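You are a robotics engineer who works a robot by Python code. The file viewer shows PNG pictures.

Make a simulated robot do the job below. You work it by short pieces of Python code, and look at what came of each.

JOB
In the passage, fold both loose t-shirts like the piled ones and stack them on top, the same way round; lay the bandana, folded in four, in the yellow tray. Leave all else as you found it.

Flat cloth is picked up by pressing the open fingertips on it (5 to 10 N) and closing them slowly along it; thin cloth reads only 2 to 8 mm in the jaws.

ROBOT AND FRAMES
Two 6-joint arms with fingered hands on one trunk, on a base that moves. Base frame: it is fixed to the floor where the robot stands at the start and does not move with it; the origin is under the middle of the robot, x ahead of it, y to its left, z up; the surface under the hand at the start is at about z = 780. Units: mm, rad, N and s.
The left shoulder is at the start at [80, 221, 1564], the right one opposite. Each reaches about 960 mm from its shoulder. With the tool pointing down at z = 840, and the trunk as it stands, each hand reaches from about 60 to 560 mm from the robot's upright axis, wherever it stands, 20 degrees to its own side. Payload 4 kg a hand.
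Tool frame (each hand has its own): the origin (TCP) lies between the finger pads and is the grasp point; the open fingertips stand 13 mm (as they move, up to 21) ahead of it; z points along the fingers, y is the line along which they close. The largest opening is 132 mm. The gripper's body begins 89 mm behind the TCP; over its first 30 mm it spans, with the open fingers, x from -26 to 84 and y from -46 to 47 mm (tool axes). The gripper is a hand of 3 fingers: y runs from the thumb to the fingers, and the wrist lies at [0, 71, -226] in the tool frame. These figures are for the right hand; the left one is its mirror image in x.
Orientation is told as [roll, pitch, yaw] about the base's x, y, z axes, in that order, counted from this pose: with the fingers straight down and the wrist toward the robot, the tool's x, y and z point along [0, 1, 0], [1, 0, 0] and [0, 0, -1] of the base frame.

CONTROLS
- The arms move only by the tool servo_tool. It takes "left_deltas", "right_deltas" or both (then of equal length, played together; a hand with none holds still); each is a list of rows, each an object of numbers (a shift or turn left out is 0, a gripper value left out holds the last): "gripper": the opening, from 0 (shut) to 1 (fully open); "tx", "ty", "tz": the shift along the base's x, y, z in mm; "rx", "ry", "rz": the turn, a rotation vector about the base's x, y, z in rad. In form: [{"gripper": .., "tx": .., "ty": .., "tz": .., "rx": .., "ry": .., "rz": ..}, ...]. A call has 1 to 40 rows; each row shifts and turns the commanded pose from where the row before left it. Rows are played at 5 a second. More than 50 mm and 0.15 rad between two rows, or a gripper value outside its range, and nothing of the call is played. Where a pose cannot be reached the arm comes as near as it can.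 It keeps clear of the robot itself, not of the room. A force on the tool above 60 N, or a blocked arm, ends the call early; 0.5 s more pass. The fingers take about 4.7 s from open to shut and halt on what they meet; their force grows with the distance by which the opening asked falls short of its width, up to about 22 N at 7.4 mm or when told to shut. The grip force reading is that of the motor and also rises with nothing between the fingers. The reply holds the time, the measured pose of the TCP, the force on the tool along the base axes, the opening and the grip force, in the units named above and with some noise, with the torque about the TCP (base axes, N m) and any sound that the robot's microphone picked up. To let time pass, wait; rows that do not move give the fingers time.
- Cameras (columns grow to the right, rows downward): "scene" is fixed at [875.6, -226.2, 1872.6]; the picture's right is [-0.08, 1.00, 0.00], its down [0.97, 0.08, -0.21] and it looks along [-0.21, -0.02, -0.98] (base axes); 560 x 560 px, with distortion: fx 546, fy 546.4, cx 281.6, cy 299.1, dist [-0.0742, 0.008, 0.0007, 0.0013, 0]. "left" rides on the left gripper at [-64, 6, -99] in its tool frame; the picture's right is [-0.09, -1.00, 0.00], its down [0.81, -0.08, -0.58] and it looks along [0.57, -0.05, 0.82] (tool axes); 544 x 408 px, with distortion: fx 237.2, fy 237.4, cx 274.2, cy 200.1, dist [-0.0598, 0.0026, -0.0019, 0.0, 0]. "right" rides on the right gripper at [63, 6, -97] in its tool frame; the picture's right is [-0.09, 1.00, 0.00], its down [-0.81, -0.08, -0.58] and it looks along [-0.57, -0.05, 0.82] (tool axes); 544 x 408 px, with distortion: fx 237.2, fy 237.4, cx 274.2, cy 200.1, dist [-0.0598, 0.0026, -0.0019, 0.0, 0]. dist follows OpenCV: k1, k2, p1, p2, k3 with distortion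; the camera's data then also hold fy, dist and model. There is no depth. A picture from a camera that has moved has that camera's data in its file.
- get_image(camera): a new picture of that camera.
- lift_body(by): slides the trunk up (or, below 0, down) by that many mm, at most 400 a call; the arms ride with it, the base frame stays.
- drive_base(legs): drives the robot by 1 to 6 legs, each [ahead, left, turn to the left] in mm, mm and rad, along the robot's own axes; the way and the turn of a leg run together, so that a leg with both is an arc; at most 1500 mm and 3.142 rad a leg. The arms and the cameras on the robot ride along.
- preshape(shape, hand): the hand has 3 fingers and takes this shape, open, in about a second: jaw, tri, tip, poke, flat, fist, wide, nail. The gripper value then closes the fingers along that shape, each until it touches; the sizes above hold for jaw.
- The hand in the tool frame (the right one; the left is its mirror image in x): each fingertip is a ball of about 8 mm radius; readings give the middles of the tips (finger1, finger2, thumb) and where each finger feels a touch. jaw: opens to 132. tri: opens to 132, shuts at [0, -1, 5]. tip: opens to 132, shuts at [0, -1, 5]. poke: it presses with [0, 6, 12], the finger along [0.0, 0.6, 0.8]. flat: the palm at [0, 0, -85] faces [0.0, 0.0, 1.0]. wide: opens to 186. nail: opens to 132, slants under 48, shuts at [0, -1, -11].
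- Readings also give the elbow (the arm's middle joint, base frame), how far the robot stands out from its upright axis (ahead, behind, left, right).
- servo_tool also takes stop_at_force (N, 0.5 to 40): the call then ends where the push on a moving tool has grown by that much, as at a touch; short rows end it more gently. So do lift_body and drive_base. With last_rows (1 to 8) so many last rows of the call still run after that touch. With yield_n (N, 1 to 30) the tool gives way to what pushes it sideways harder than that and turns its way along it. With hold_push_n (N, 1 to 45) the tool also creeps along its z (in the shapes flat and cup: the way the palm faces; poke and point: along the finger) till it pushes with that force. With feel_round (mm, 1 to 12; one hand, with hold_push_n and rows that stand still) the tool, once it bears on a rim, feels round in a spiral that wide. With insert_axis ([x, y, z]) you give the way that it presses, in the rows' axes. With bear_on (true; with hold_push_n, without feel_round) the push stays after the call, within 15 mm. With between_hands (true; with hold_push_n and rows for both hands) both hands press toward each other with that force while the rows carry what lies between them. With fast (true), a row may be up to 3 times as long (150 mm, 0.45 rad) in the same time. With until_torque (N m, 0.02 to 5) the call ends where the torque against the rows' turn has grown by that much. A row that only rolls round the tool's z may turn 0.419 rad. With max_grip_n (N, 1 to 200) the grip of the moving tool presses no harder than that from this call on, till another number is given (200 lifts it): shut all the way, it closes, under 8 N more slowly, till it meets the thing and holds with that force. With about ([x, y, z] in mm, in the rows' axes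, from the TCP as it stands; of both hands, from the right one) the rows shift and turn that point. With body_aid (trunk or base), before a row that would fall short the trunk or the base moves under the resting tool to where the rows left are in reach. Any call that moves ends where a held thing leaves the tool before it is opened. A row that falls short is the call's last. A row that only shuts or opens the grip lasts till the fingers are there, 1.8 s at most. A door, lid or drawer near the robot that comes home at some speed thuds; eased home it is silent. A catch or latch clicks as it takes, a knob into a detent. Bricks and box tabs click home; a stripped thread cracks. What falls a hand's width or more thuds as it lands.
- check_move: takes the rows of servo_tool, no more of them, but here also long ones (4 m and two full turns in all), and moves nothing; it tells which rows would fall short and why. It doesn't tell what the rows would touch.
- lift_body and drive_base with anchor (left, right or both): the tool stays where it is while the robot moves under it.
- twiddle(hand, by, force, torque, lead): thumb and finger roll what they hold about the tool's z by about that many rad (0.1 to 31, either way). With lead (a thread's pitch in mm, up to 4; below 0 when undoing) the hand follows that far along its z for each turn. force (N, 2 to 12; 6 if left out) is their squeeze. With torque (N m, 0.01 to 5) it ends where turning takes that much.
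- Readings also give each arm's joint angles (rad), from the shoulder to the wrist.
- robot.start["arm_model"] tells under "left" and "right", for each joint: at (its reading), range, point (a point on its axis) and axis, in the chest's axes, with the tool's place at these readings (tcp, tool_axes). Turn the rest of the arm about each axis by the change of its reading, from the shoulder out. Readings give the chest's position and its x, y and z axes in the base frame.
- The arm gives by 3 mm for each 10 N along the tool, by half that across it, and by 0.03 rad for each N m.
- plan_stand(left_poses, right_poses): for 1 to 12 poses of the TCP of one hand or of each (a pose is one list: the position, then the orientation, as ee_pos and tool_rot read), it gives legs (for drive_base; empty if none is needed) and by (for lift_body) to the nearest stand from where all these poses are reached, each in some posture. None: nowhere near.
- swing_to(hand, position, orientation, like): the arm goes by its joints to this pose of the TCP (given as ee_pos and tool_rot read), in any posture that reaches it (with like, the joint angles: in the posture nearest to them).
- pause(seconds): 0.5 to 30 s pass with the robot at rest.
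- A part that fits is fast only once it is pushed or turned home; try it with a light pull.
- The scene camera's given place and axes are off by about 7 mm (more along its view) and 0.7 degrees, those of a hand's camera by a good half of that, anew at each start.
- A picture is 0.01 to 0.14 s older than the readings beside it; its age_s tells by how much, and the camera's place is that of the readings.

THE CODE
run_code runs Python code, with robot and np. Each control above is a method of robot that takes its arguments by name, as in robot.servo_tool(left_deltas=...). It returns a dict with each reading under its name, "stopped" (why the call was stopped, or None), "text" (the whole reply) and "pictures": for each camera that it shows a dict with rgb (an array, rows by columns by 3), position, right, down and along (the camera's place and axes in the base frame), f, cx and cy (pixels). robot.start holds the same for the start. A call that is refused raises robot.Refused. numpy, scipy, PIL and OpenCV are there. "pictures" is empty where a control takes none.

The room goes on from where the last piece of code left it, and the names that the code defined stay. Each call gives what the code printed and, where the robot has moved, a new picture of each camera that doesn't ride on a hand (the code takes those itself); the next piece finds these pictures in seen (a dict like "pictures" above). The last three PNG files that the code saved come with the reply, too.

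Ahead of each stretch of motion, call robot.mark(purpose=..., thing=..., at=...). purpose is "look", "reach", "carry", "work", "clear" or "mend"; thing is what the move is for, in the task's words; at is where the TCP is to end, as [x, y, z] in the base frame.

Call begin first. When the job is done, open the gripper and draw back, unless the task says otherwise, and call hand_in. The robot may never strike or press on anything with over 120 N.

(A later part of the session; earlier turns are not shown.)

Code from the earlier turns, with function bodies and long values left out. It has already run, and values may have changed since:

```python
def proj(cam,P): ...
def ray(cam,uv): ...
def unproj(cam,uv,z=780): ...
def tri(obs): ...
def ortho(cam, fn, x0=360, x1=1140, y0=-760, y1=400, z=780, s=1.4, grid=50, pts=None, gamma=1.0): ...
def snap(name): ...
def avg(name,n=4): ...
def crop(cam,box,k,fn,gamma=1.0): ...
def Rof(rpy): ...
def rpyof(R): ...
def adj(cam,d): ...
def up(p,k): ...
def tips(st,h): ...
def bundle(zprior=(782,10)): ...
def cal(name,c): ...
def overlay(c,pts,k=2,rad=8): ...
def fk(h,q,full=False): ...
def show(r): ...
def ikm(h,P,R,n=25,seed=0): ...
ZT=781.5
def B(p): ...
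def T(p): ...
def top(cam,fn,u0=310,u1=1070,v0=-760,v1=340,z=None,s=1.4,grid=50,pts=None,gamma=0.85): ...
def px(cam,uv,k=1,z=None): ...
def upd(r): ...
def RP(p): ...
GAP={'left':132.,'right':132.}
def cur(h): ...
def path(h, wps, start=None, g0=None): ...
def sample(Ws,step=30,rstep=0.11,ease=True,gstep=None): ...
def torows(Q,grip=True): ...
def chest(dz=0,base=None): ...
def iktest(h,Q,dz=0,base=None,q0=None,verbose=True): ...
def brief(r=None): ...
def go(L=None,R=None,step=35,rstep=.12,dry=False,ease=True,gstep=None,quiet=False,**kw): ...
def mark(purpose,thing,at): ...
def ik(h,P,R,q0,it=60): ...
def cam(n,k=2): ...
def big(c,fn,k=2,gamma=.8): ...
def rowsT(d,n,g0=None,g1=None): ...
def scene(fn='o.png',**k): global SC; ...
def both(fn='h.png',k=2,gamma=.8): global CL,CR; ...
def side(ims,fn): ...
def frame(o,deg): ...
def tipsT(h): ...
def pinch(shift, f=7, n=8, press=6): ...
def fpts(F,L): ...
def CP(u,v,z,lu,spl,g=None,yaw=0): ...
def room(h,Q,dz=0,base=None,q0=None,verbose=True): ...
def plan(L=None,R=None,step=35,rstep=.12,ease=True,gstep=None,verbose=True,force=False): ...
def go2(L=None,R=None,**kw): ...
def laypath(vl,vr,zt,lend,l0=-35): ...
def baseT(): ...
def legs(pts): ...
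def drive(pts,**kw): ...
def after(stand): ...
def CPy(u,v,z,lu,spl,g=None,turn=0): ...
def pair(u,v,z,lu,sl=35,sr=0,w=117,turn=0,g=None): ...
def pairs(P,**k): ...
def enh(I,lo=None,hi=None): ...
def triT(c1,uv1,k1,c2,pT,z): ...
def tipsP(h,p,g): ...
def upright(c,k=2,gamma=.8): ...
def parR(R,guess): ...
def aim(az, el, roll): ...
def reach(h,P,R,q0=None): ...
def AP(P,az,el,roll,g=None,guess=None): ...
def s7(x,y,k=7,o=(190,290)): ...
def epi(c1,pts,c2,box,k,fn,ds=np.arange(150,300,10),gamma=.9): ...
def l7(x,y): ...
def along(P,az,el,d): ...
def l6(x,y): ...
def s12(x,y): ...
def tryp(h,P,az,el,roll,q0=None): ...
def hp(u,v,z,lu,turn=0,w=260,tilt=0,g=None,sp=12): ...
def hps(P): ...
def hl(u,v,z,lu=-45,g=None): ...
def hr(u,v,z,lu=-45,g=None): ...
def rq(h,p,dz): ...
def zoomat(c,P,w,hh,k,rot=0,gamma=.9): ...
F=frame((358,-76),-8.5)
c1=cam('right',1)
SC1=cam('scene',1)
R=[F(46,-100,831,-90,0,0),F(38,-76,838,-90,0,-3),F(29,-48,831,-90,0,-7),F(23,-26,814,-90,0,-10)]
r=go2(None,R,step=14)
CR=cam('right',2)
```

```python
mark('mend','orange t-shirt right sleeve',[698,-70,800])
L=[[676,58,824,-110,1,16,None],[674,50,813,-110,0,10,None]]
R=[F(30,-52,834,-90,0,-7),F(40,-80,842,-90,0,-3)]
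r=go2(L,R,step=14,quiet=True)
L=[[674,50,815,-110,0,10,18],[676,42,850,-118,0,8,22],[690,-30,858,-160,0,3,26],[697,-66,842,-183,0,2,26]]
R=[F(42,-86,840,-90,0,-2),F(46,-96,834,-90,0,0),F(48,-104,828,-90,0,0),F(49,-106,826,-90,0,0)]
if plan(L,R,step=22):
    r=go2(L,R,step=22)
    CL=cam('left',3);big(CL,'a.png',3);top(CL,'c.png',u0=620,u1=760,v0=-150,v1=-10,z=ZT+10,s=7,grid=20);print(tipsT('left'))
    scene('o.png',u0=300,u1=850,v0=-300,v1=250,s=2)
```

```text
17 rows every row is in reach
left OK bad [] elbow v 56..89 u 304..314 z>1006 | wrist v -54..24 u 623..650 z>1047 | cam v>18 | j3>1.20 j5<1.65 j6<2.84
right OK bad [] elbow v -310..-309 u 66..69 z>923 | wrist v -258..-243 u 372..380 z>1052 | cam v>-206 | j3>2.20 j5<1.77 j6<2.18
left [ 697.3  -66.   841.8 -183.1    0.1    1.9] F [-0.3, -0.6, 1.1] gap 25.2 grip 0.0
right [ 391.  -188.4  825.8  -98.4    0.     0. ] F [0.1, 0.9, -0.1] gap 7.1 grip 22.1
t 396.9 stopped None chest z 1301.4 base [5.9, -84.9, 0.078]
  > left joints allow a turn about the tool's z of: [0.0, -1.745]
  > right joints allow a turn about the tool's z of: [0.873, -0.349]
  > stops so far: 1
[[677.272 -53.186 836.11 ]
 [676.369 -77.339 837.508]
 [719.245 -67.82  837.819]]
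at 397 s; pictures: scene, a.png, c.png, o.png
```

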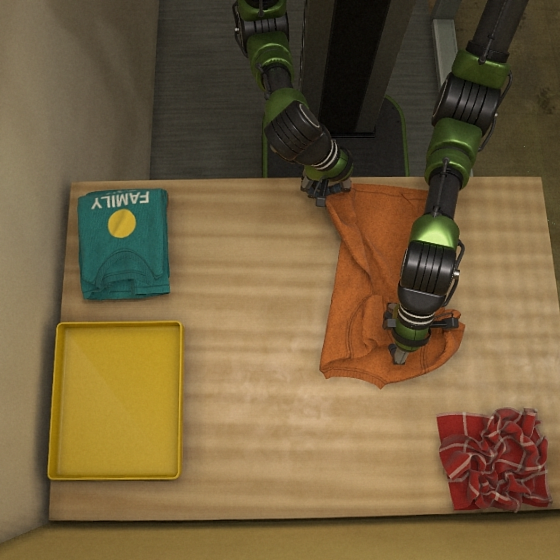

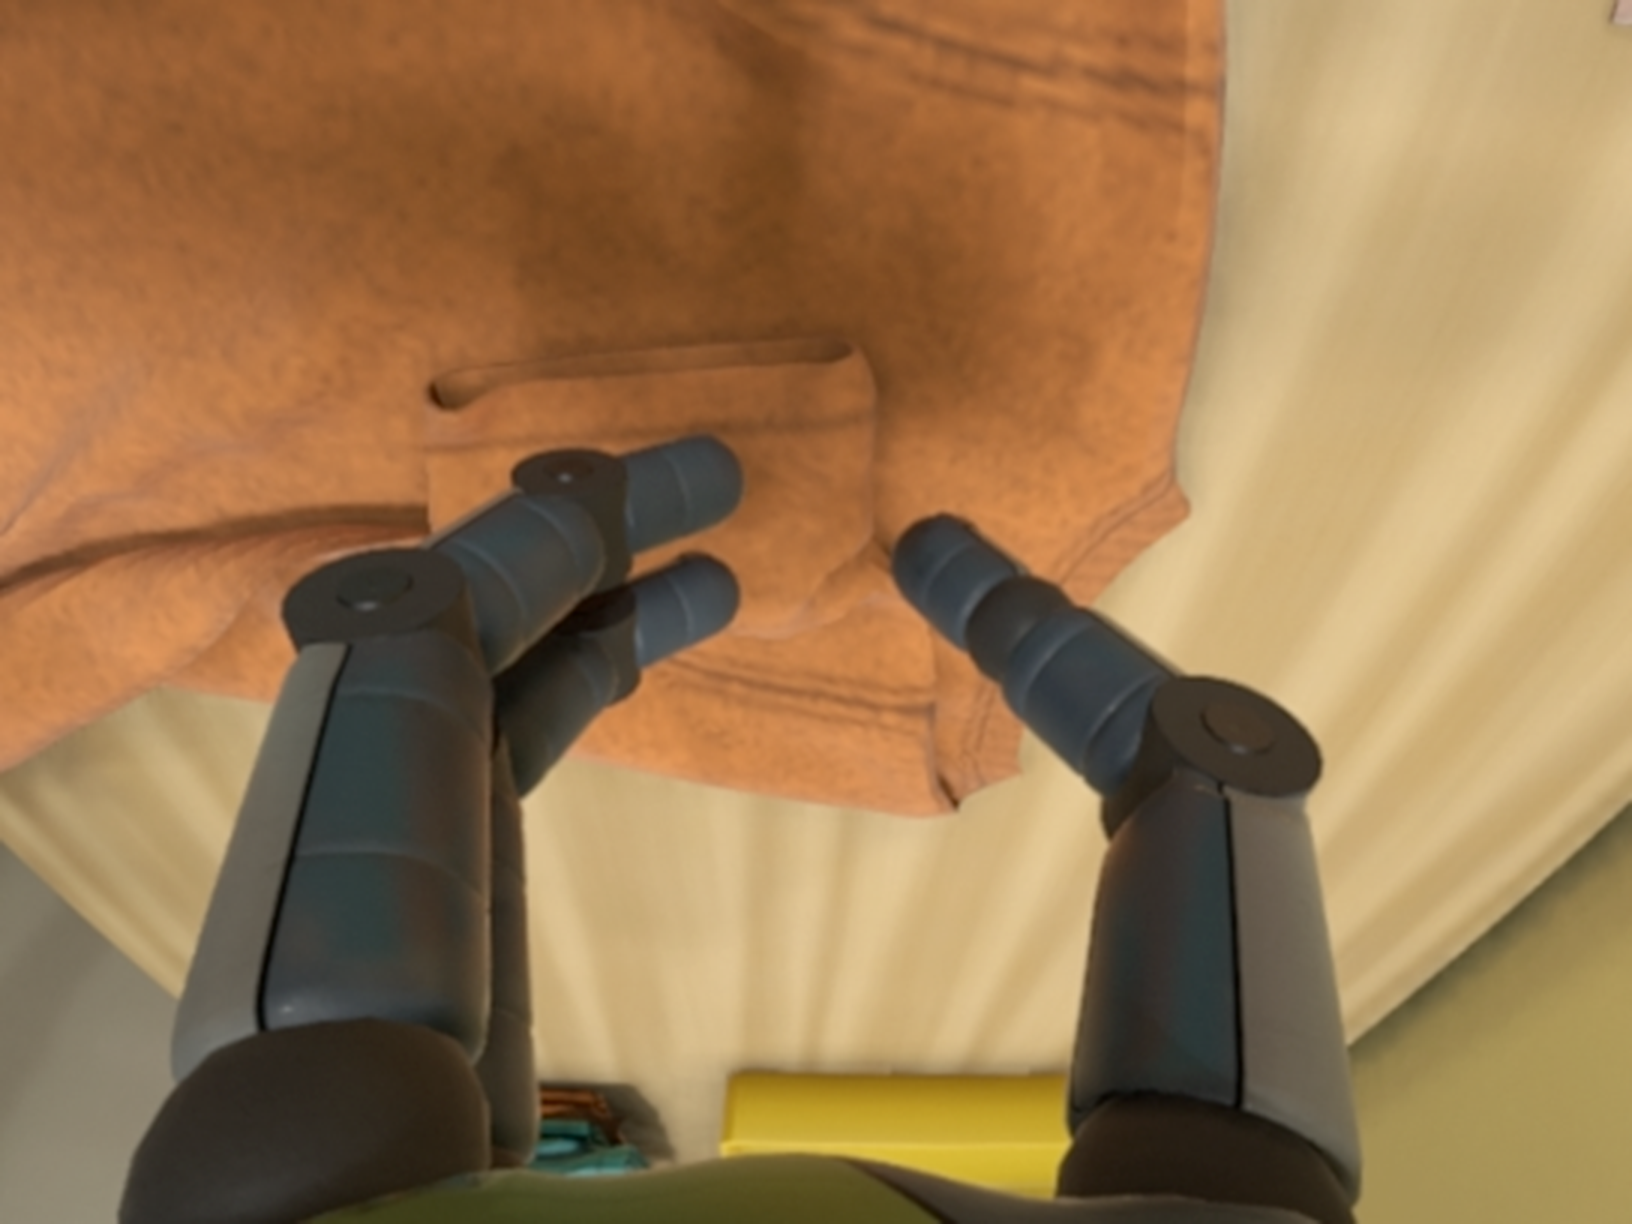

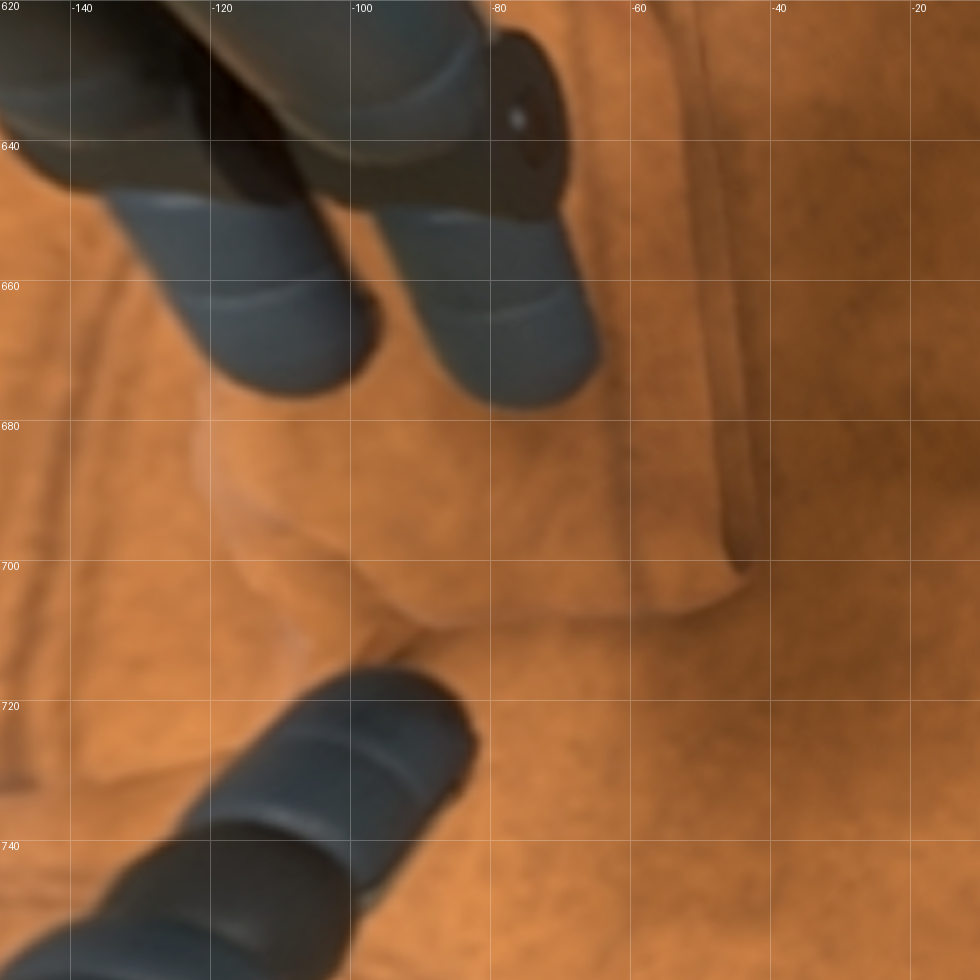

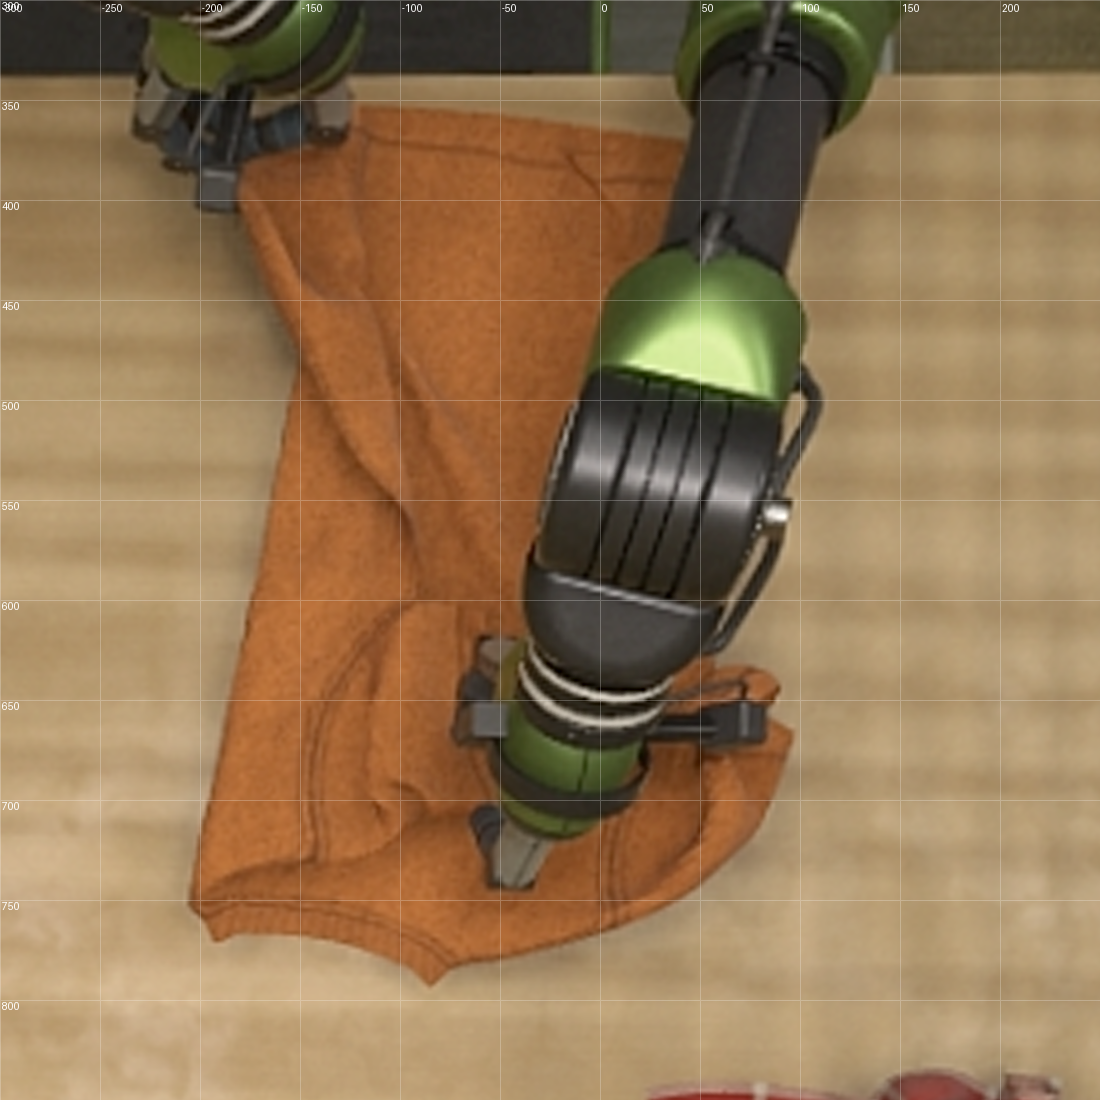

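```python
r=go2([[700,-63,815,-180,0,1,21],[700,-63,800,-180,0,0,21]],None,step=14,stop_at_force=5,quiet=True)
c1=cam('left',1)
r=upd(robot.servo_tool(left_deltas=rowsT([-7,0,0],5,21,0)+[{}]*2));GAP['left']=0;brief(r)
CL=cam('left',2)
side([crop(c1,(180,110,360,260),5,None,.8),crop(CL,(180,110,360,260),5,None,.8)],'a.png');print(F.inv(cur('left')))
```

```text
left [ 692.9  -62.8  800.6 -179.8   -0.     0.3] F [0.1, -1.0, 1.0] gap 7.1 grip 21.8
right [ 391.  -188.4  825.9  -98.4    0.     0. ] F [0.4, 0.6, -0.2] gap 7.1 grip 21.6
t 401.1 stopped None chest z 1301.4 base [5.9, -84.9, 0.078]
  > left_mean force: [0.12, -0.83, 0.96]
  > right_mean force: [0.27, 0.71, -0.16]
  > left joints allow a turn about the tool's z of: [0.175, -1.571]
  > stops so far: 1
[329.239  62.54 ]
at 401 s; pictures: scene, a.png
```

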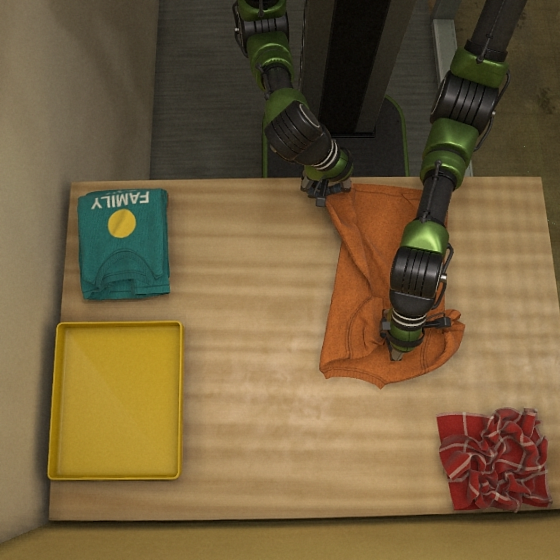

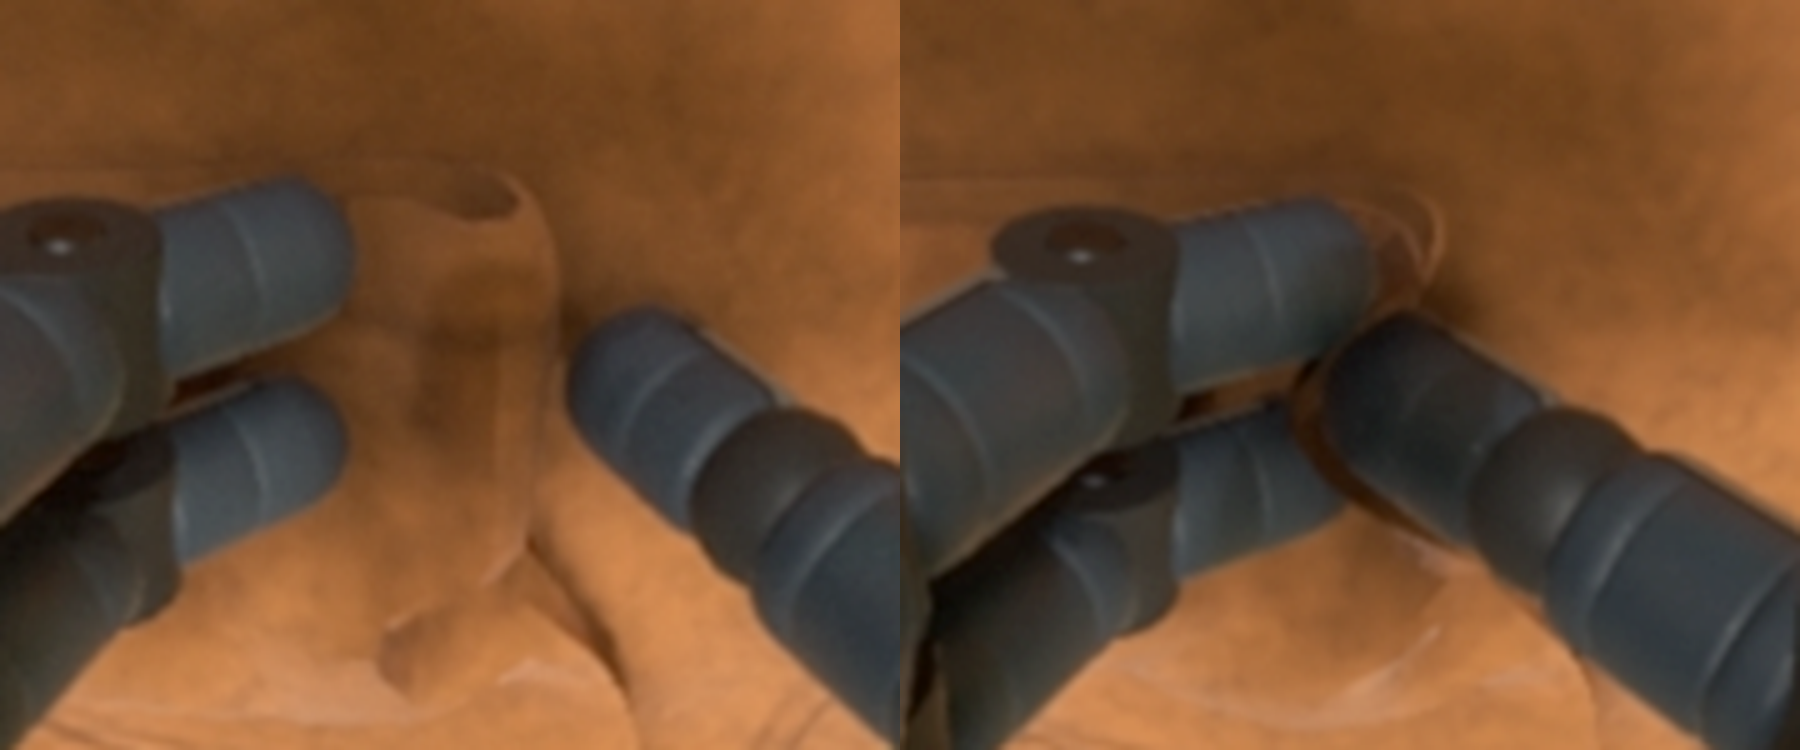

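```python
mark('mend','orange t-shirt right side',[676,-322,862])
L=[F(329,45,850,-172,0,1),F(327,-5,905,-170,0,3),F(325,-65,930,-168,0,6),[672,-255,912,-176,0,10,None],[674,-300,880,-176,0,14,None],[676,-326,858,-176,0,16,None]]
R=[F(48,-106,828,-90,0,0),F(42,-110,830,-90,0,0),F(32,-118,830,-88,0,0),[376,-222,822,-94,0,0,None],[377,-255,815,-93,0,0,None],[378,-280,812,-92,0,0,None]]
if plan(L,R,step=20):
    r=go2(L,R,step=20)
    both('h.png');scene('o.png',u0=300,u1=850,v0=-400,v1=150,s=2)
```

```text
20 rows every row is in reach
left OK bad [] elbow v -60..55 u 299..333 z>1005 | wrist v -268..-62 u 601..622 z>1026 | cam v>-222 | j3>0.70 j5<1.39 j6<2.77
right OK bad [] elbow v -311..-304 u 50..66 z>923 | wrist v -351..-258 u 364..381 z>1038 | cam v>-289 | j3>2.18 j5<1.98 j6<2.12
left [ 675.3 -326.1  857.2 -176.1    0.1   16. ] F [0.3, -0.3, 0.5] gap 6.8 grip 22.2
right [ 378.7 -279.6  812.5  -92.1    0.2    0.4] F [0.5, 0.4, -0.5] gap 7.1 grip 21.9
t 406.2 stopped None chest z 1301.4 base [5.9, -84.9, 0.078]
  > left joints allow a turn about the tool's z of: [0.524, -0.349]
  > right joints allow a turn about the tool's z of: [1.222, 0.0]
  > stops so far: 1
at 406 s; pictures: scene, h.png, o.png
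```

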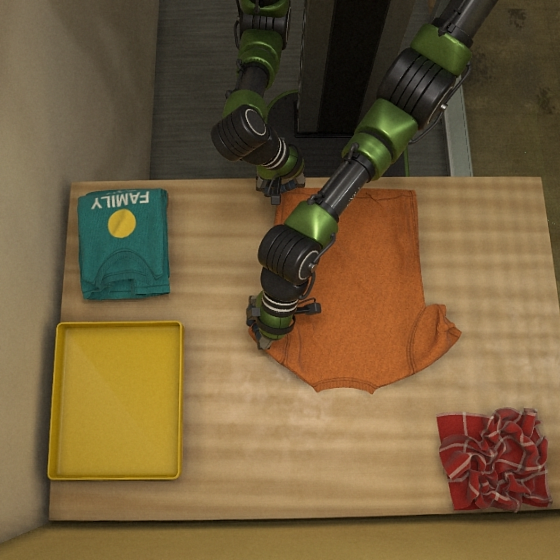

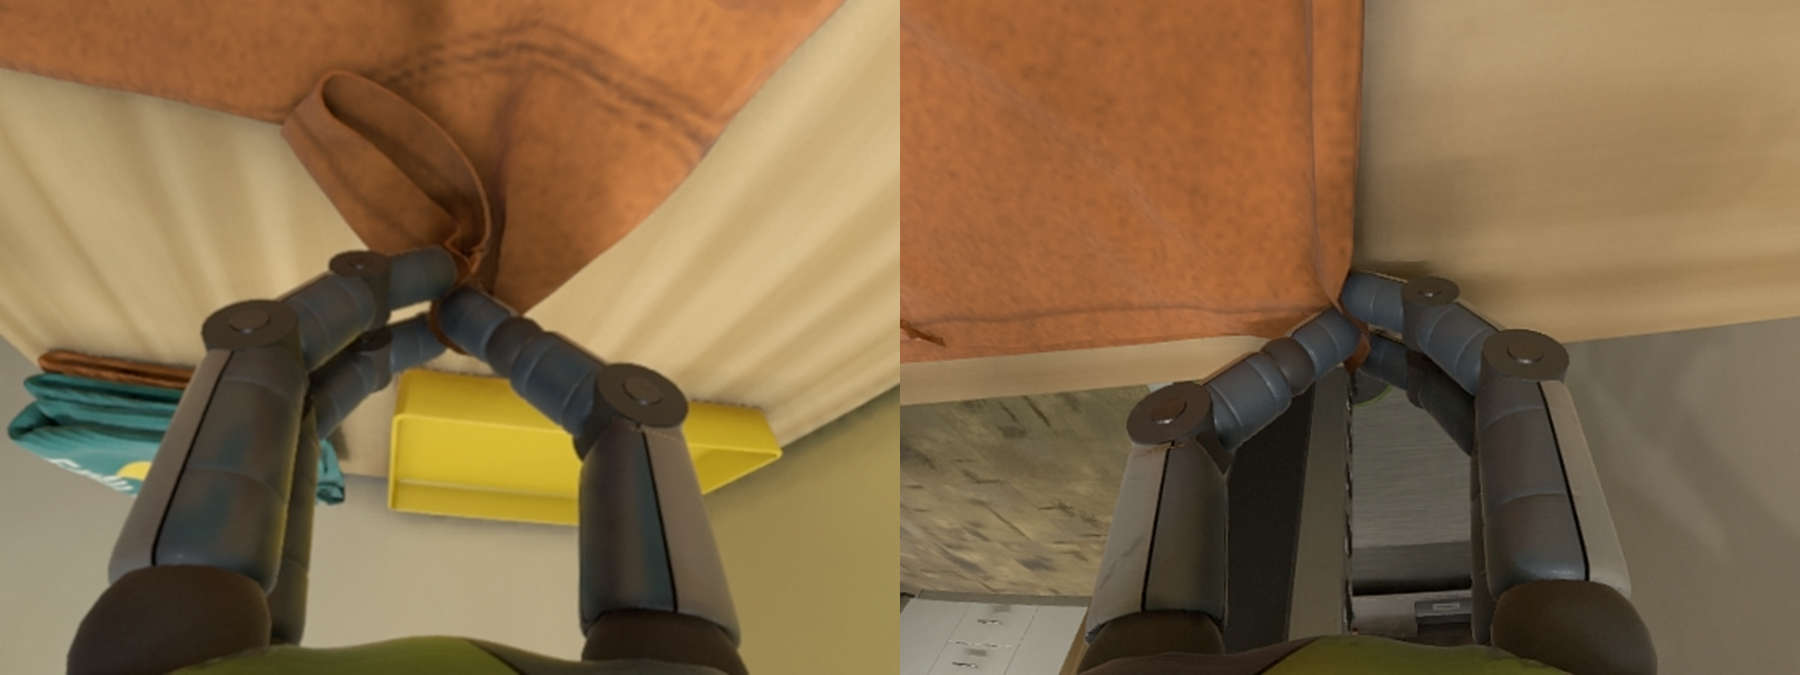

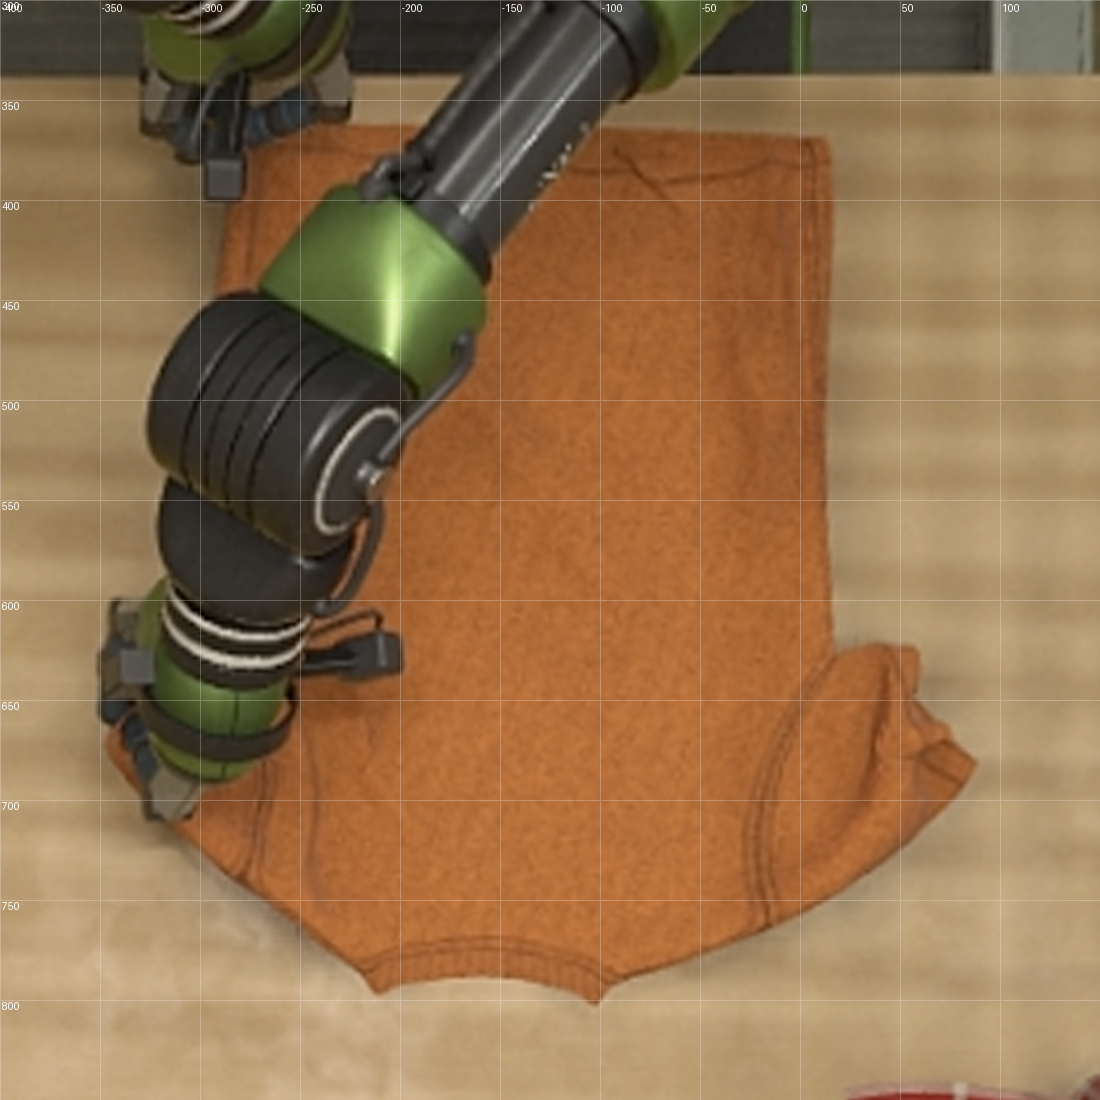

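```python
F=frame((364,-143),-1.8);print(F.inv(cur('left')),F.inv(cur('right')))
mark('work','orange t-shirt right side',F(327,30,815))
L=[F(318,-152,886,-175,0,13),F(320,-102,910,-175,0,9),F(323,-50,898,-175,0,5),F(326,-4,862,-175,0,2),F(327,20,828,-175,0,0)]
R=[F(19,-123,825,-92,0,0),F(19,-97,836,-92,0,0),F(19,-71,833,-92,0,-3),F(19,-52,823,-92,0,-7),F(19,-45,816,-92,0,-10)]
if plan(L,R,step=18):
    r=go2(L,R,step=18)
    both('h.png');scene('o.png',u0=300,u1=850,v0=-400,v1=150,s=2)
```

```text
[ 316.913 -173.206] [  18.987 -136.04 ]
16 rows every row is in reach
left OK bad [] elbow v -60..16 u 314..332 z>1030 | wrist v -268..-137 u 605..621 z>1054 | cam v>-222 | j3>0.70 j5<1.26 j6<2.58
right OK bad [] elbow v -309..-305 u 47..60 z>923 | wrist v -349..-293 u 374..377 z>1026 | cam v>-288 | j3>2.16 j5<1.98 j6<2.00
left [ 692.2 -132.8  828.1 -176.8   -0.2   -0.3] F [0.2, -0.5, 0.9] gap 6.8 grip 21.8
right [ 381.3 -188.   815.4  -93.7   -0.6  -10.3] F [0.5, -0.4, 0.3] gap 7.1 grip 22.1
t 410.0 stopped None chest z 1301.4 base [5.9, -84.9, 0.078]
  > left joints allow a turn about the tool's z of: [0.349, -1.222]
  > right joints allow a turn about the tool's z of: [1.047, -0.349]
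  > stops so far: 1
at 410 s; pictures: scene, h.png, o.png
```

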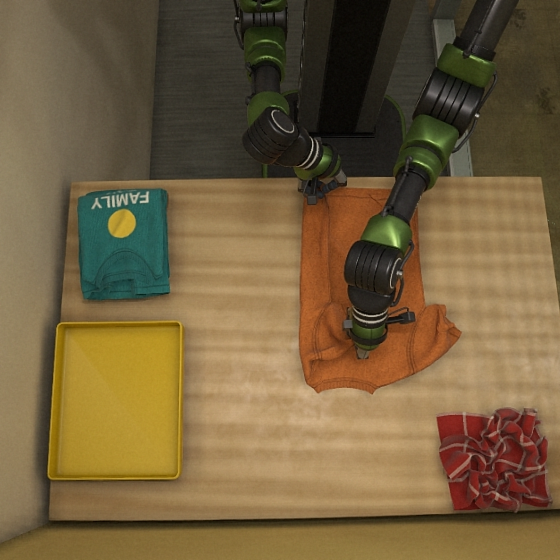

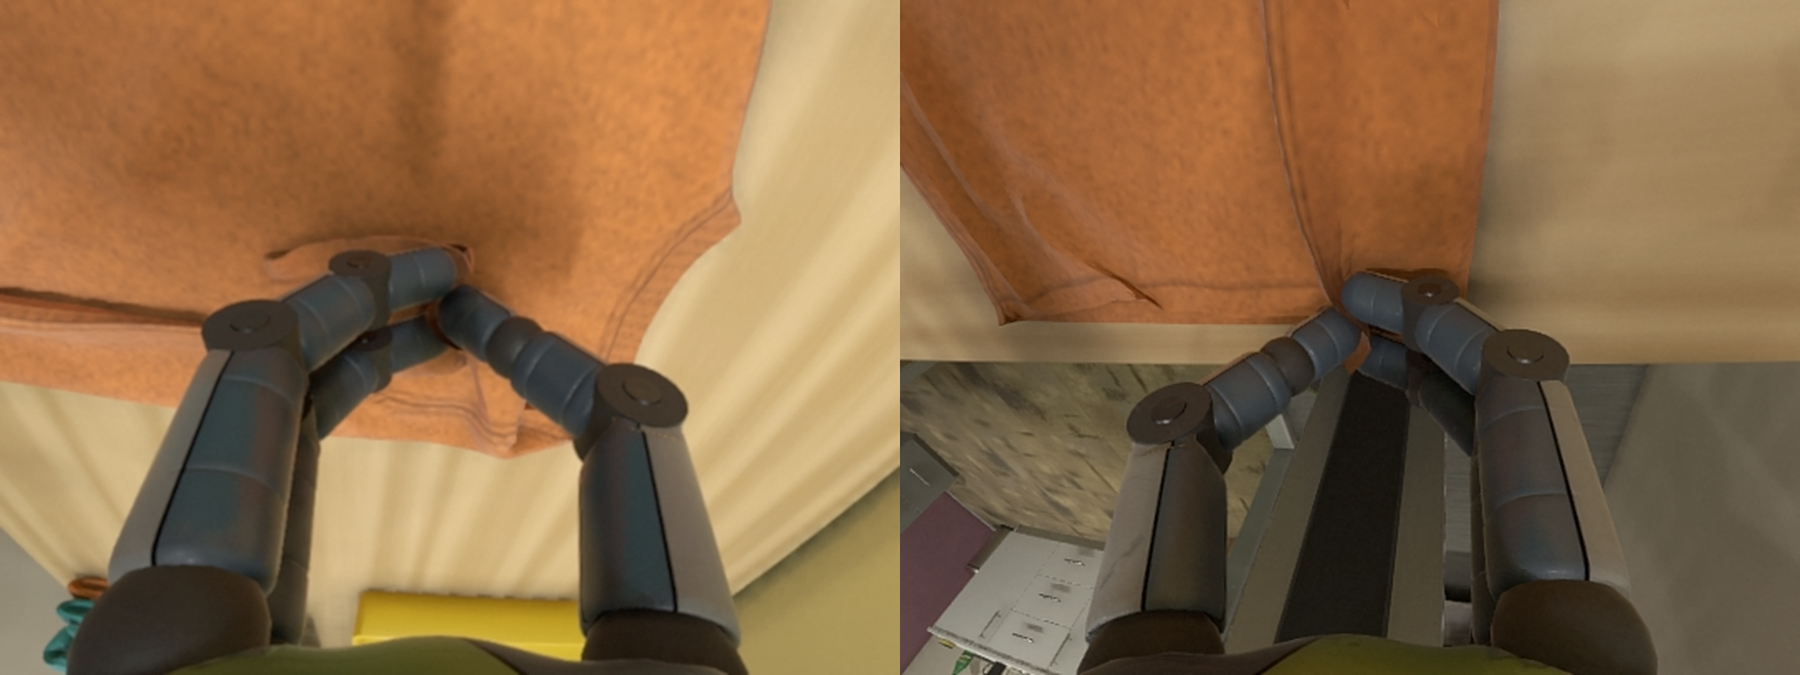

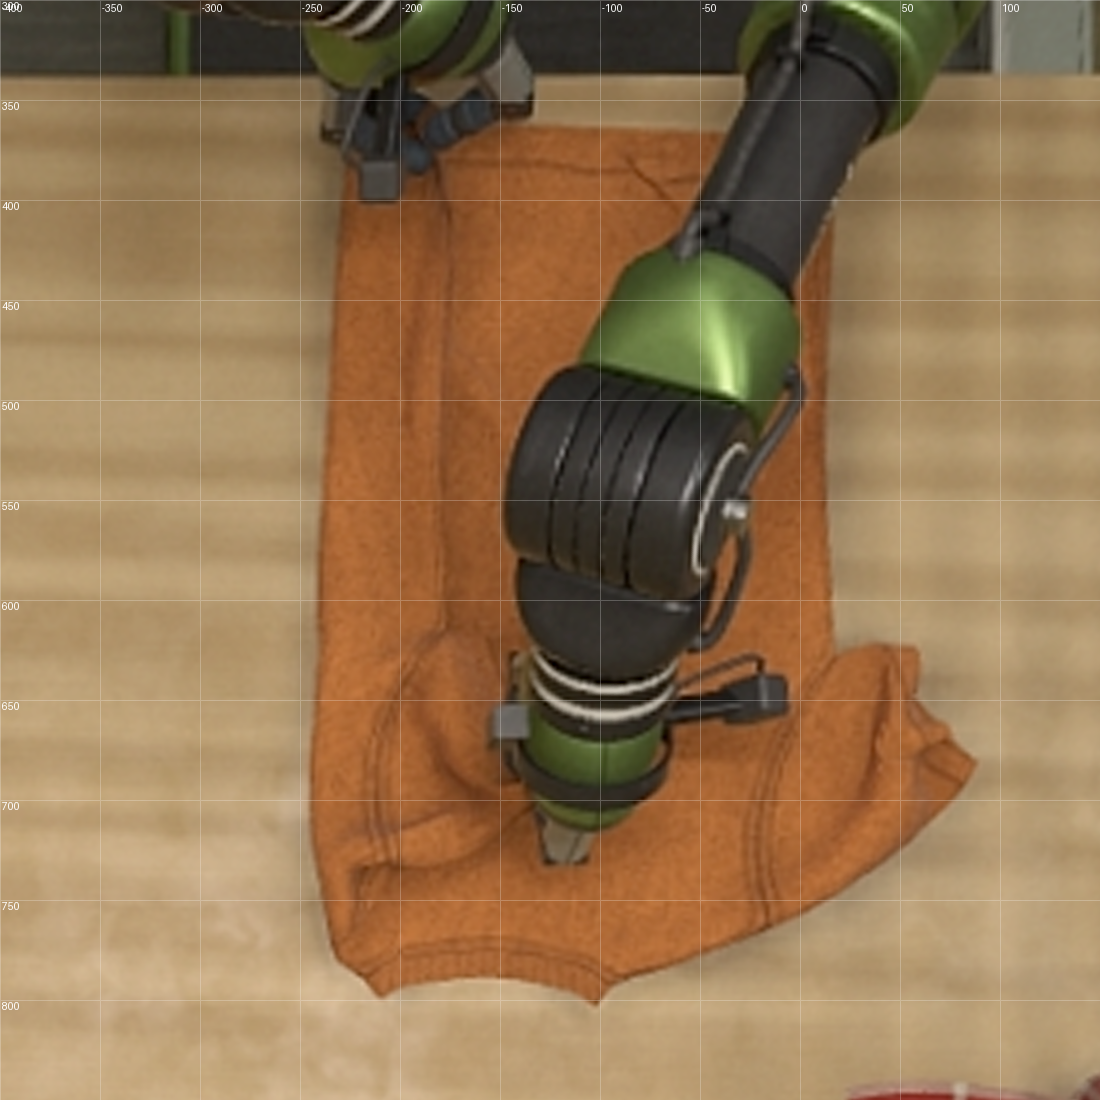

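```python
L=[F(332,33,817,-175,0,0),F(333,36,810,-175,0,0)];R=[F(19,-40,812,-92,0,-13),F(19,-38,810,-92,0,-15)]
r=go2(L,R,step=12,quiet=True)
mark('reach','orange t-shirt left sleeve',[690,75,797])
L=[F(333,36,812,-175,0,0,18),F(333,38,845,-172,0,0,22),[692,0,860,-150,0,2,20],[693,72,828,-131,0,4,19]]
R=[F(19,-36,812,-92,0,-15,18),F(19,-22,826,-92,0,-13,20),[384,-110,850,-92,0,-5,20],[386,-50,842,-92,0,0,20]]
if plan(L,R,step=24):
    r=go2(L,R,step=24)
    CL=cam('left',3);crop(CL,(130,20,400,260),6,'a.png',.8);print(tipsT('left'))
    top(CL,'c.png',u0=610,u1=760,v0=0,v1=130,z=ZT+8,s=7,grid=20)
    scene('o.png',u0=300,u1=850,v0=-350,v1=200,s=2)
```

```text
15 rows every row is in reach
left OK bad [] elbow v 22..93 u 309..318 z>1006 | wrist v -123..35 u 626..647 z>1036 | cam v>-38 | j3>1.04 j5<1.44 j6<2.59
right OK bad [] elbow v -310..-284 u 42..116 z>922 | wrist v -308..-121 u 375..384 z>1010 | cam v>-219 | j3>2.09 j5<1.73 j6<2.34
left [ 693.9   72.4  827.8 -130.9    0.1    3.7] F [-0.2, -0.4, 0.2] gap 18.7 grip 0.0
right [385.5 -49.3 842.6 -91.8   0.2  -0.3] F [0.5, -0.4, -0.4] gap 19.0 grip 0.1
t 415.2 stopped None chest z 1301.4 base [5.9, -84.9, 0.078]
  > left joints allow a turn about the tool's z of: [0.698, -1.745]
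  > right joints allow a turn about the tool's z of: [0.698, -0.524]
  > stops so far: 1
[[672.75   66.512 821.693]
 [691.419  50.328 824.435]
 [706.085  86.431 822.861]]
at 415 s; pictures: scene, a.png, c.png, o.png
```

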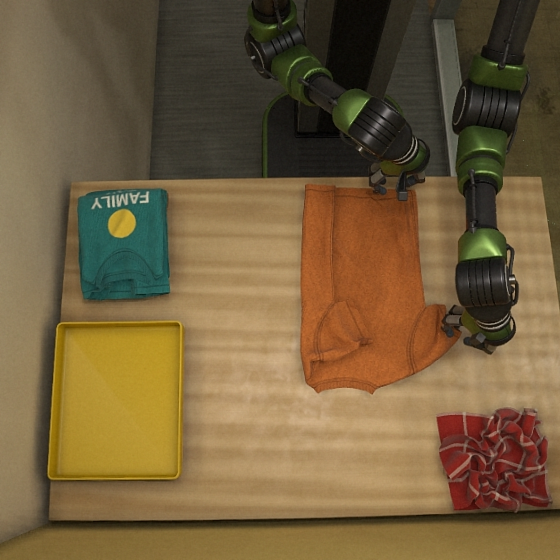

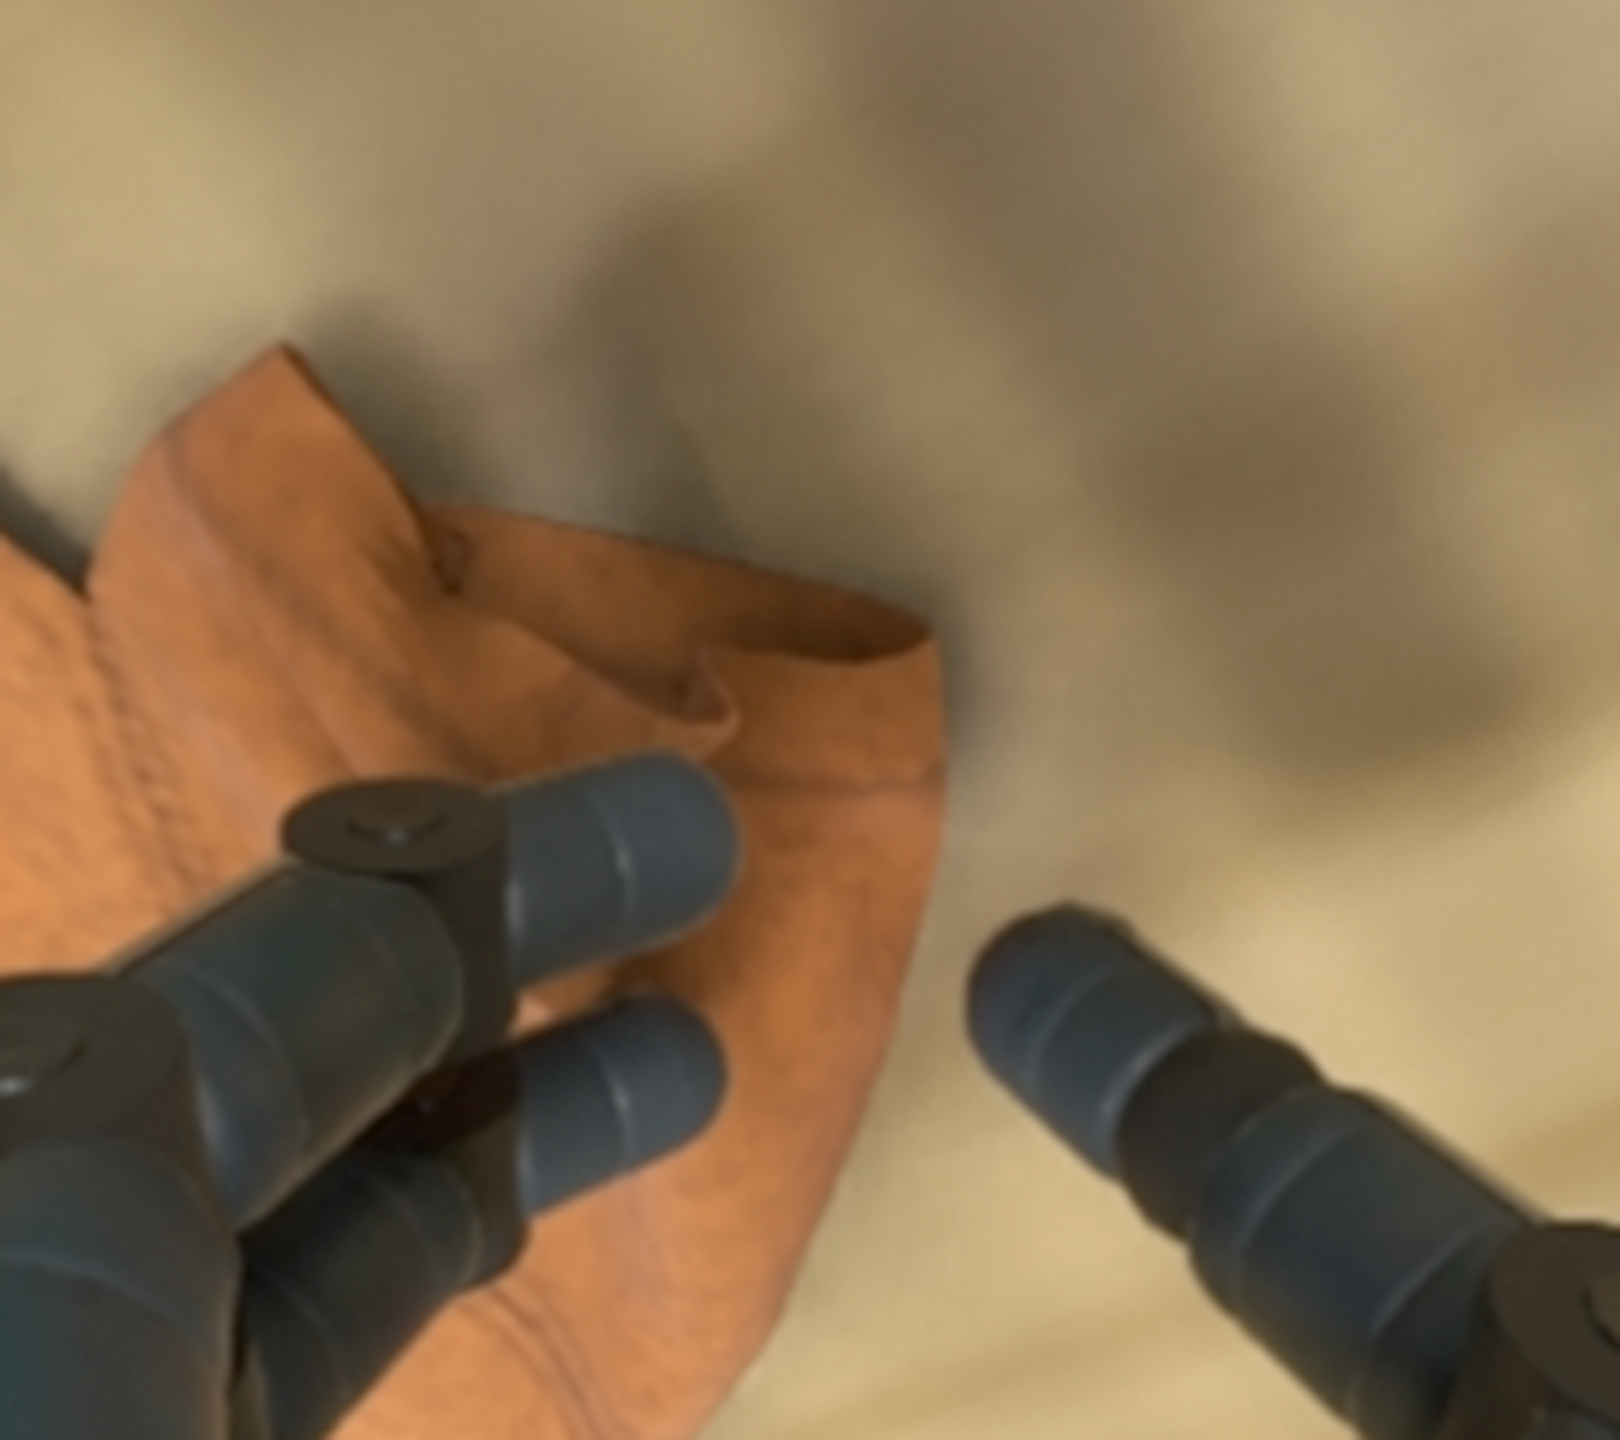

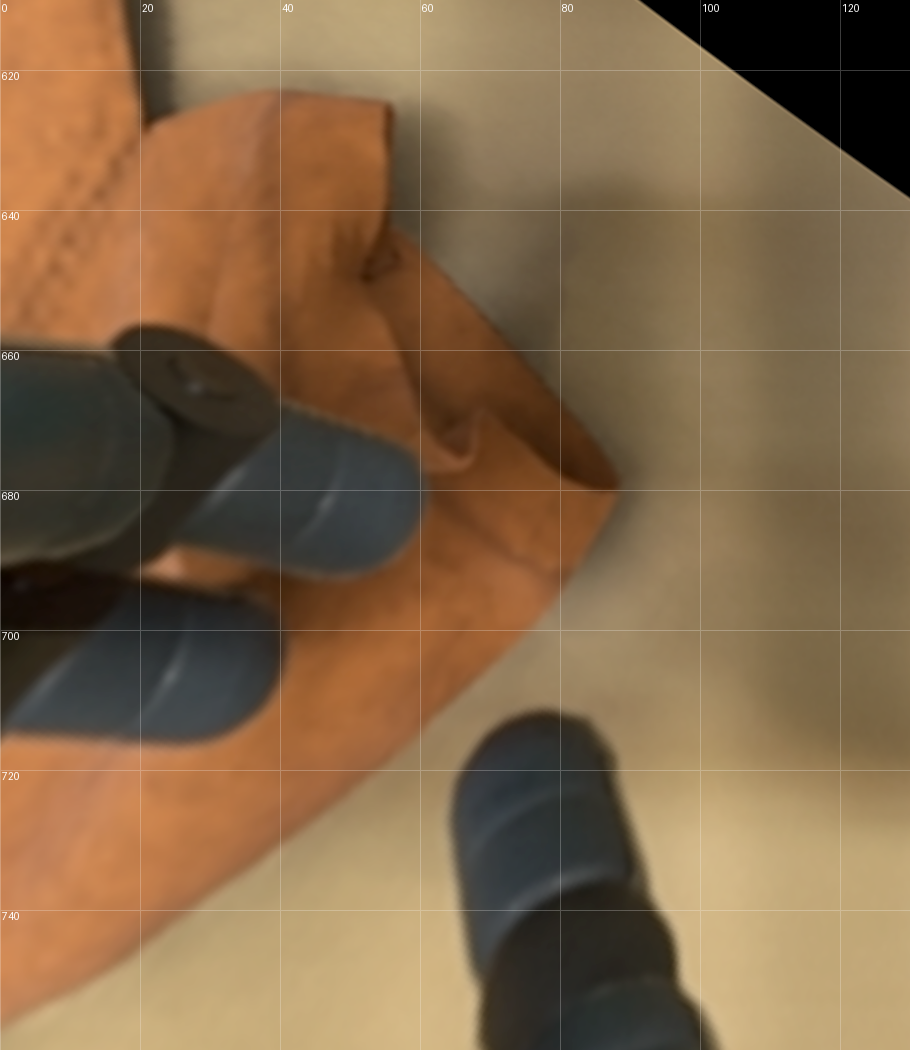

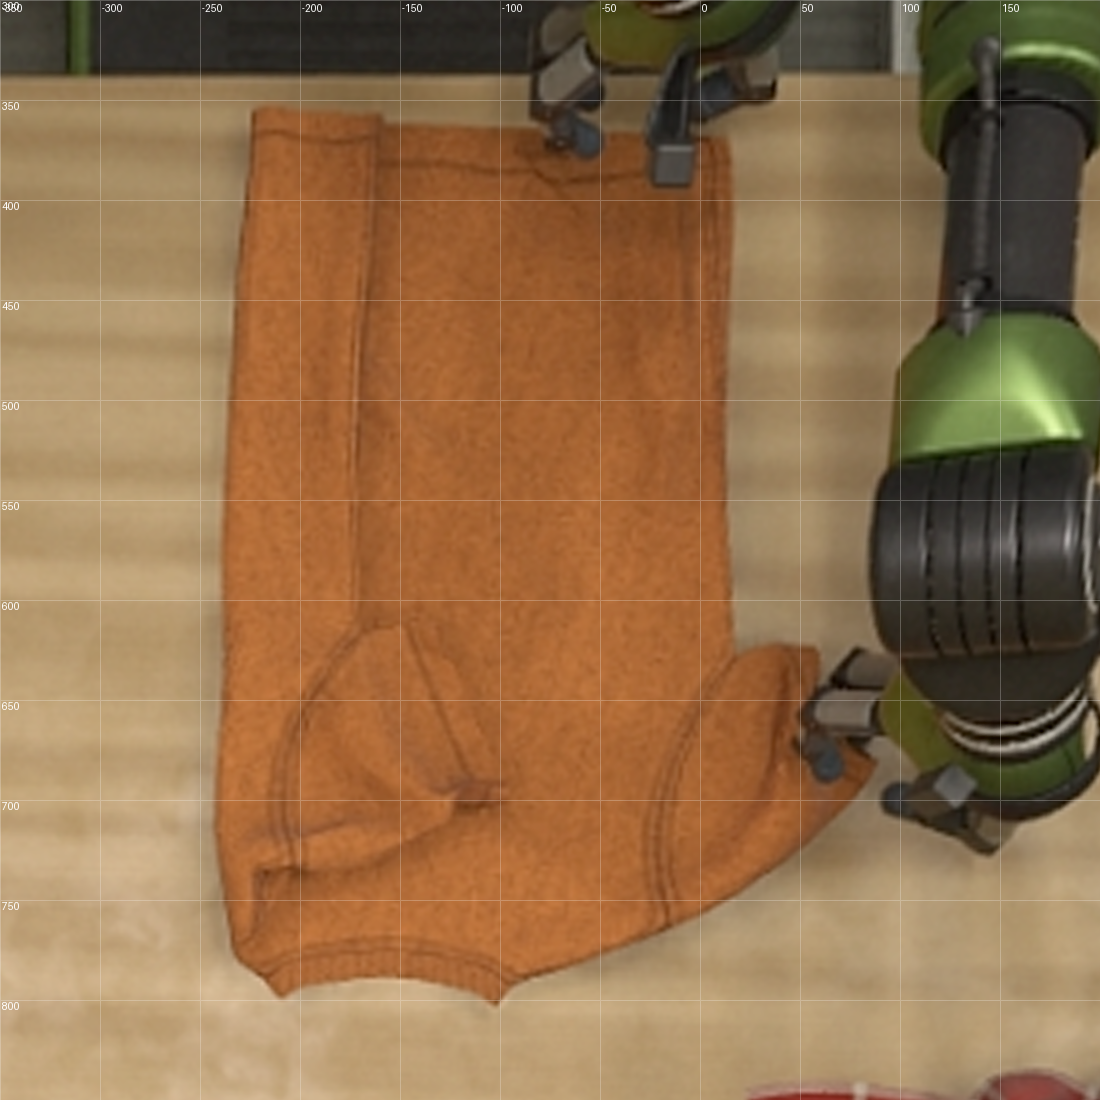

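```python
r=go2([[690.5,73.5,799,-131,1,3,15]],None,step=12,quiet=True)
c1=cam('left',1)
pinch({'left':(-3,-3)},f=4,n=5,press=5)
CL=cam('left',2);side([crop(c1,(180,90,360,250),5,None,.8),crop(CL,(180,90,360,250),5,None,.8)],'a.png');print(F.inv(cur('left')))
```

```text
pressed {'left': (np.float64(795.8), [-0.1, -0.7, 1.9])}
left [ 687.2   70.5  792.8 -131.     1.1    3.3] F [0.1, -0.8, 4.2] gap 5.1 grip 22.3
right [385.2 -49.4 842.3 -91.8   0.2   0.2] F [0.4, -0.1, -0.3] gap 19.0 grip 0.1
t 421.6 stopped None chest z 1301.5 base [5.9, -84.9, 0.078]
[316.365 223.504]
at 422 s; pictures: scene, a.png
```

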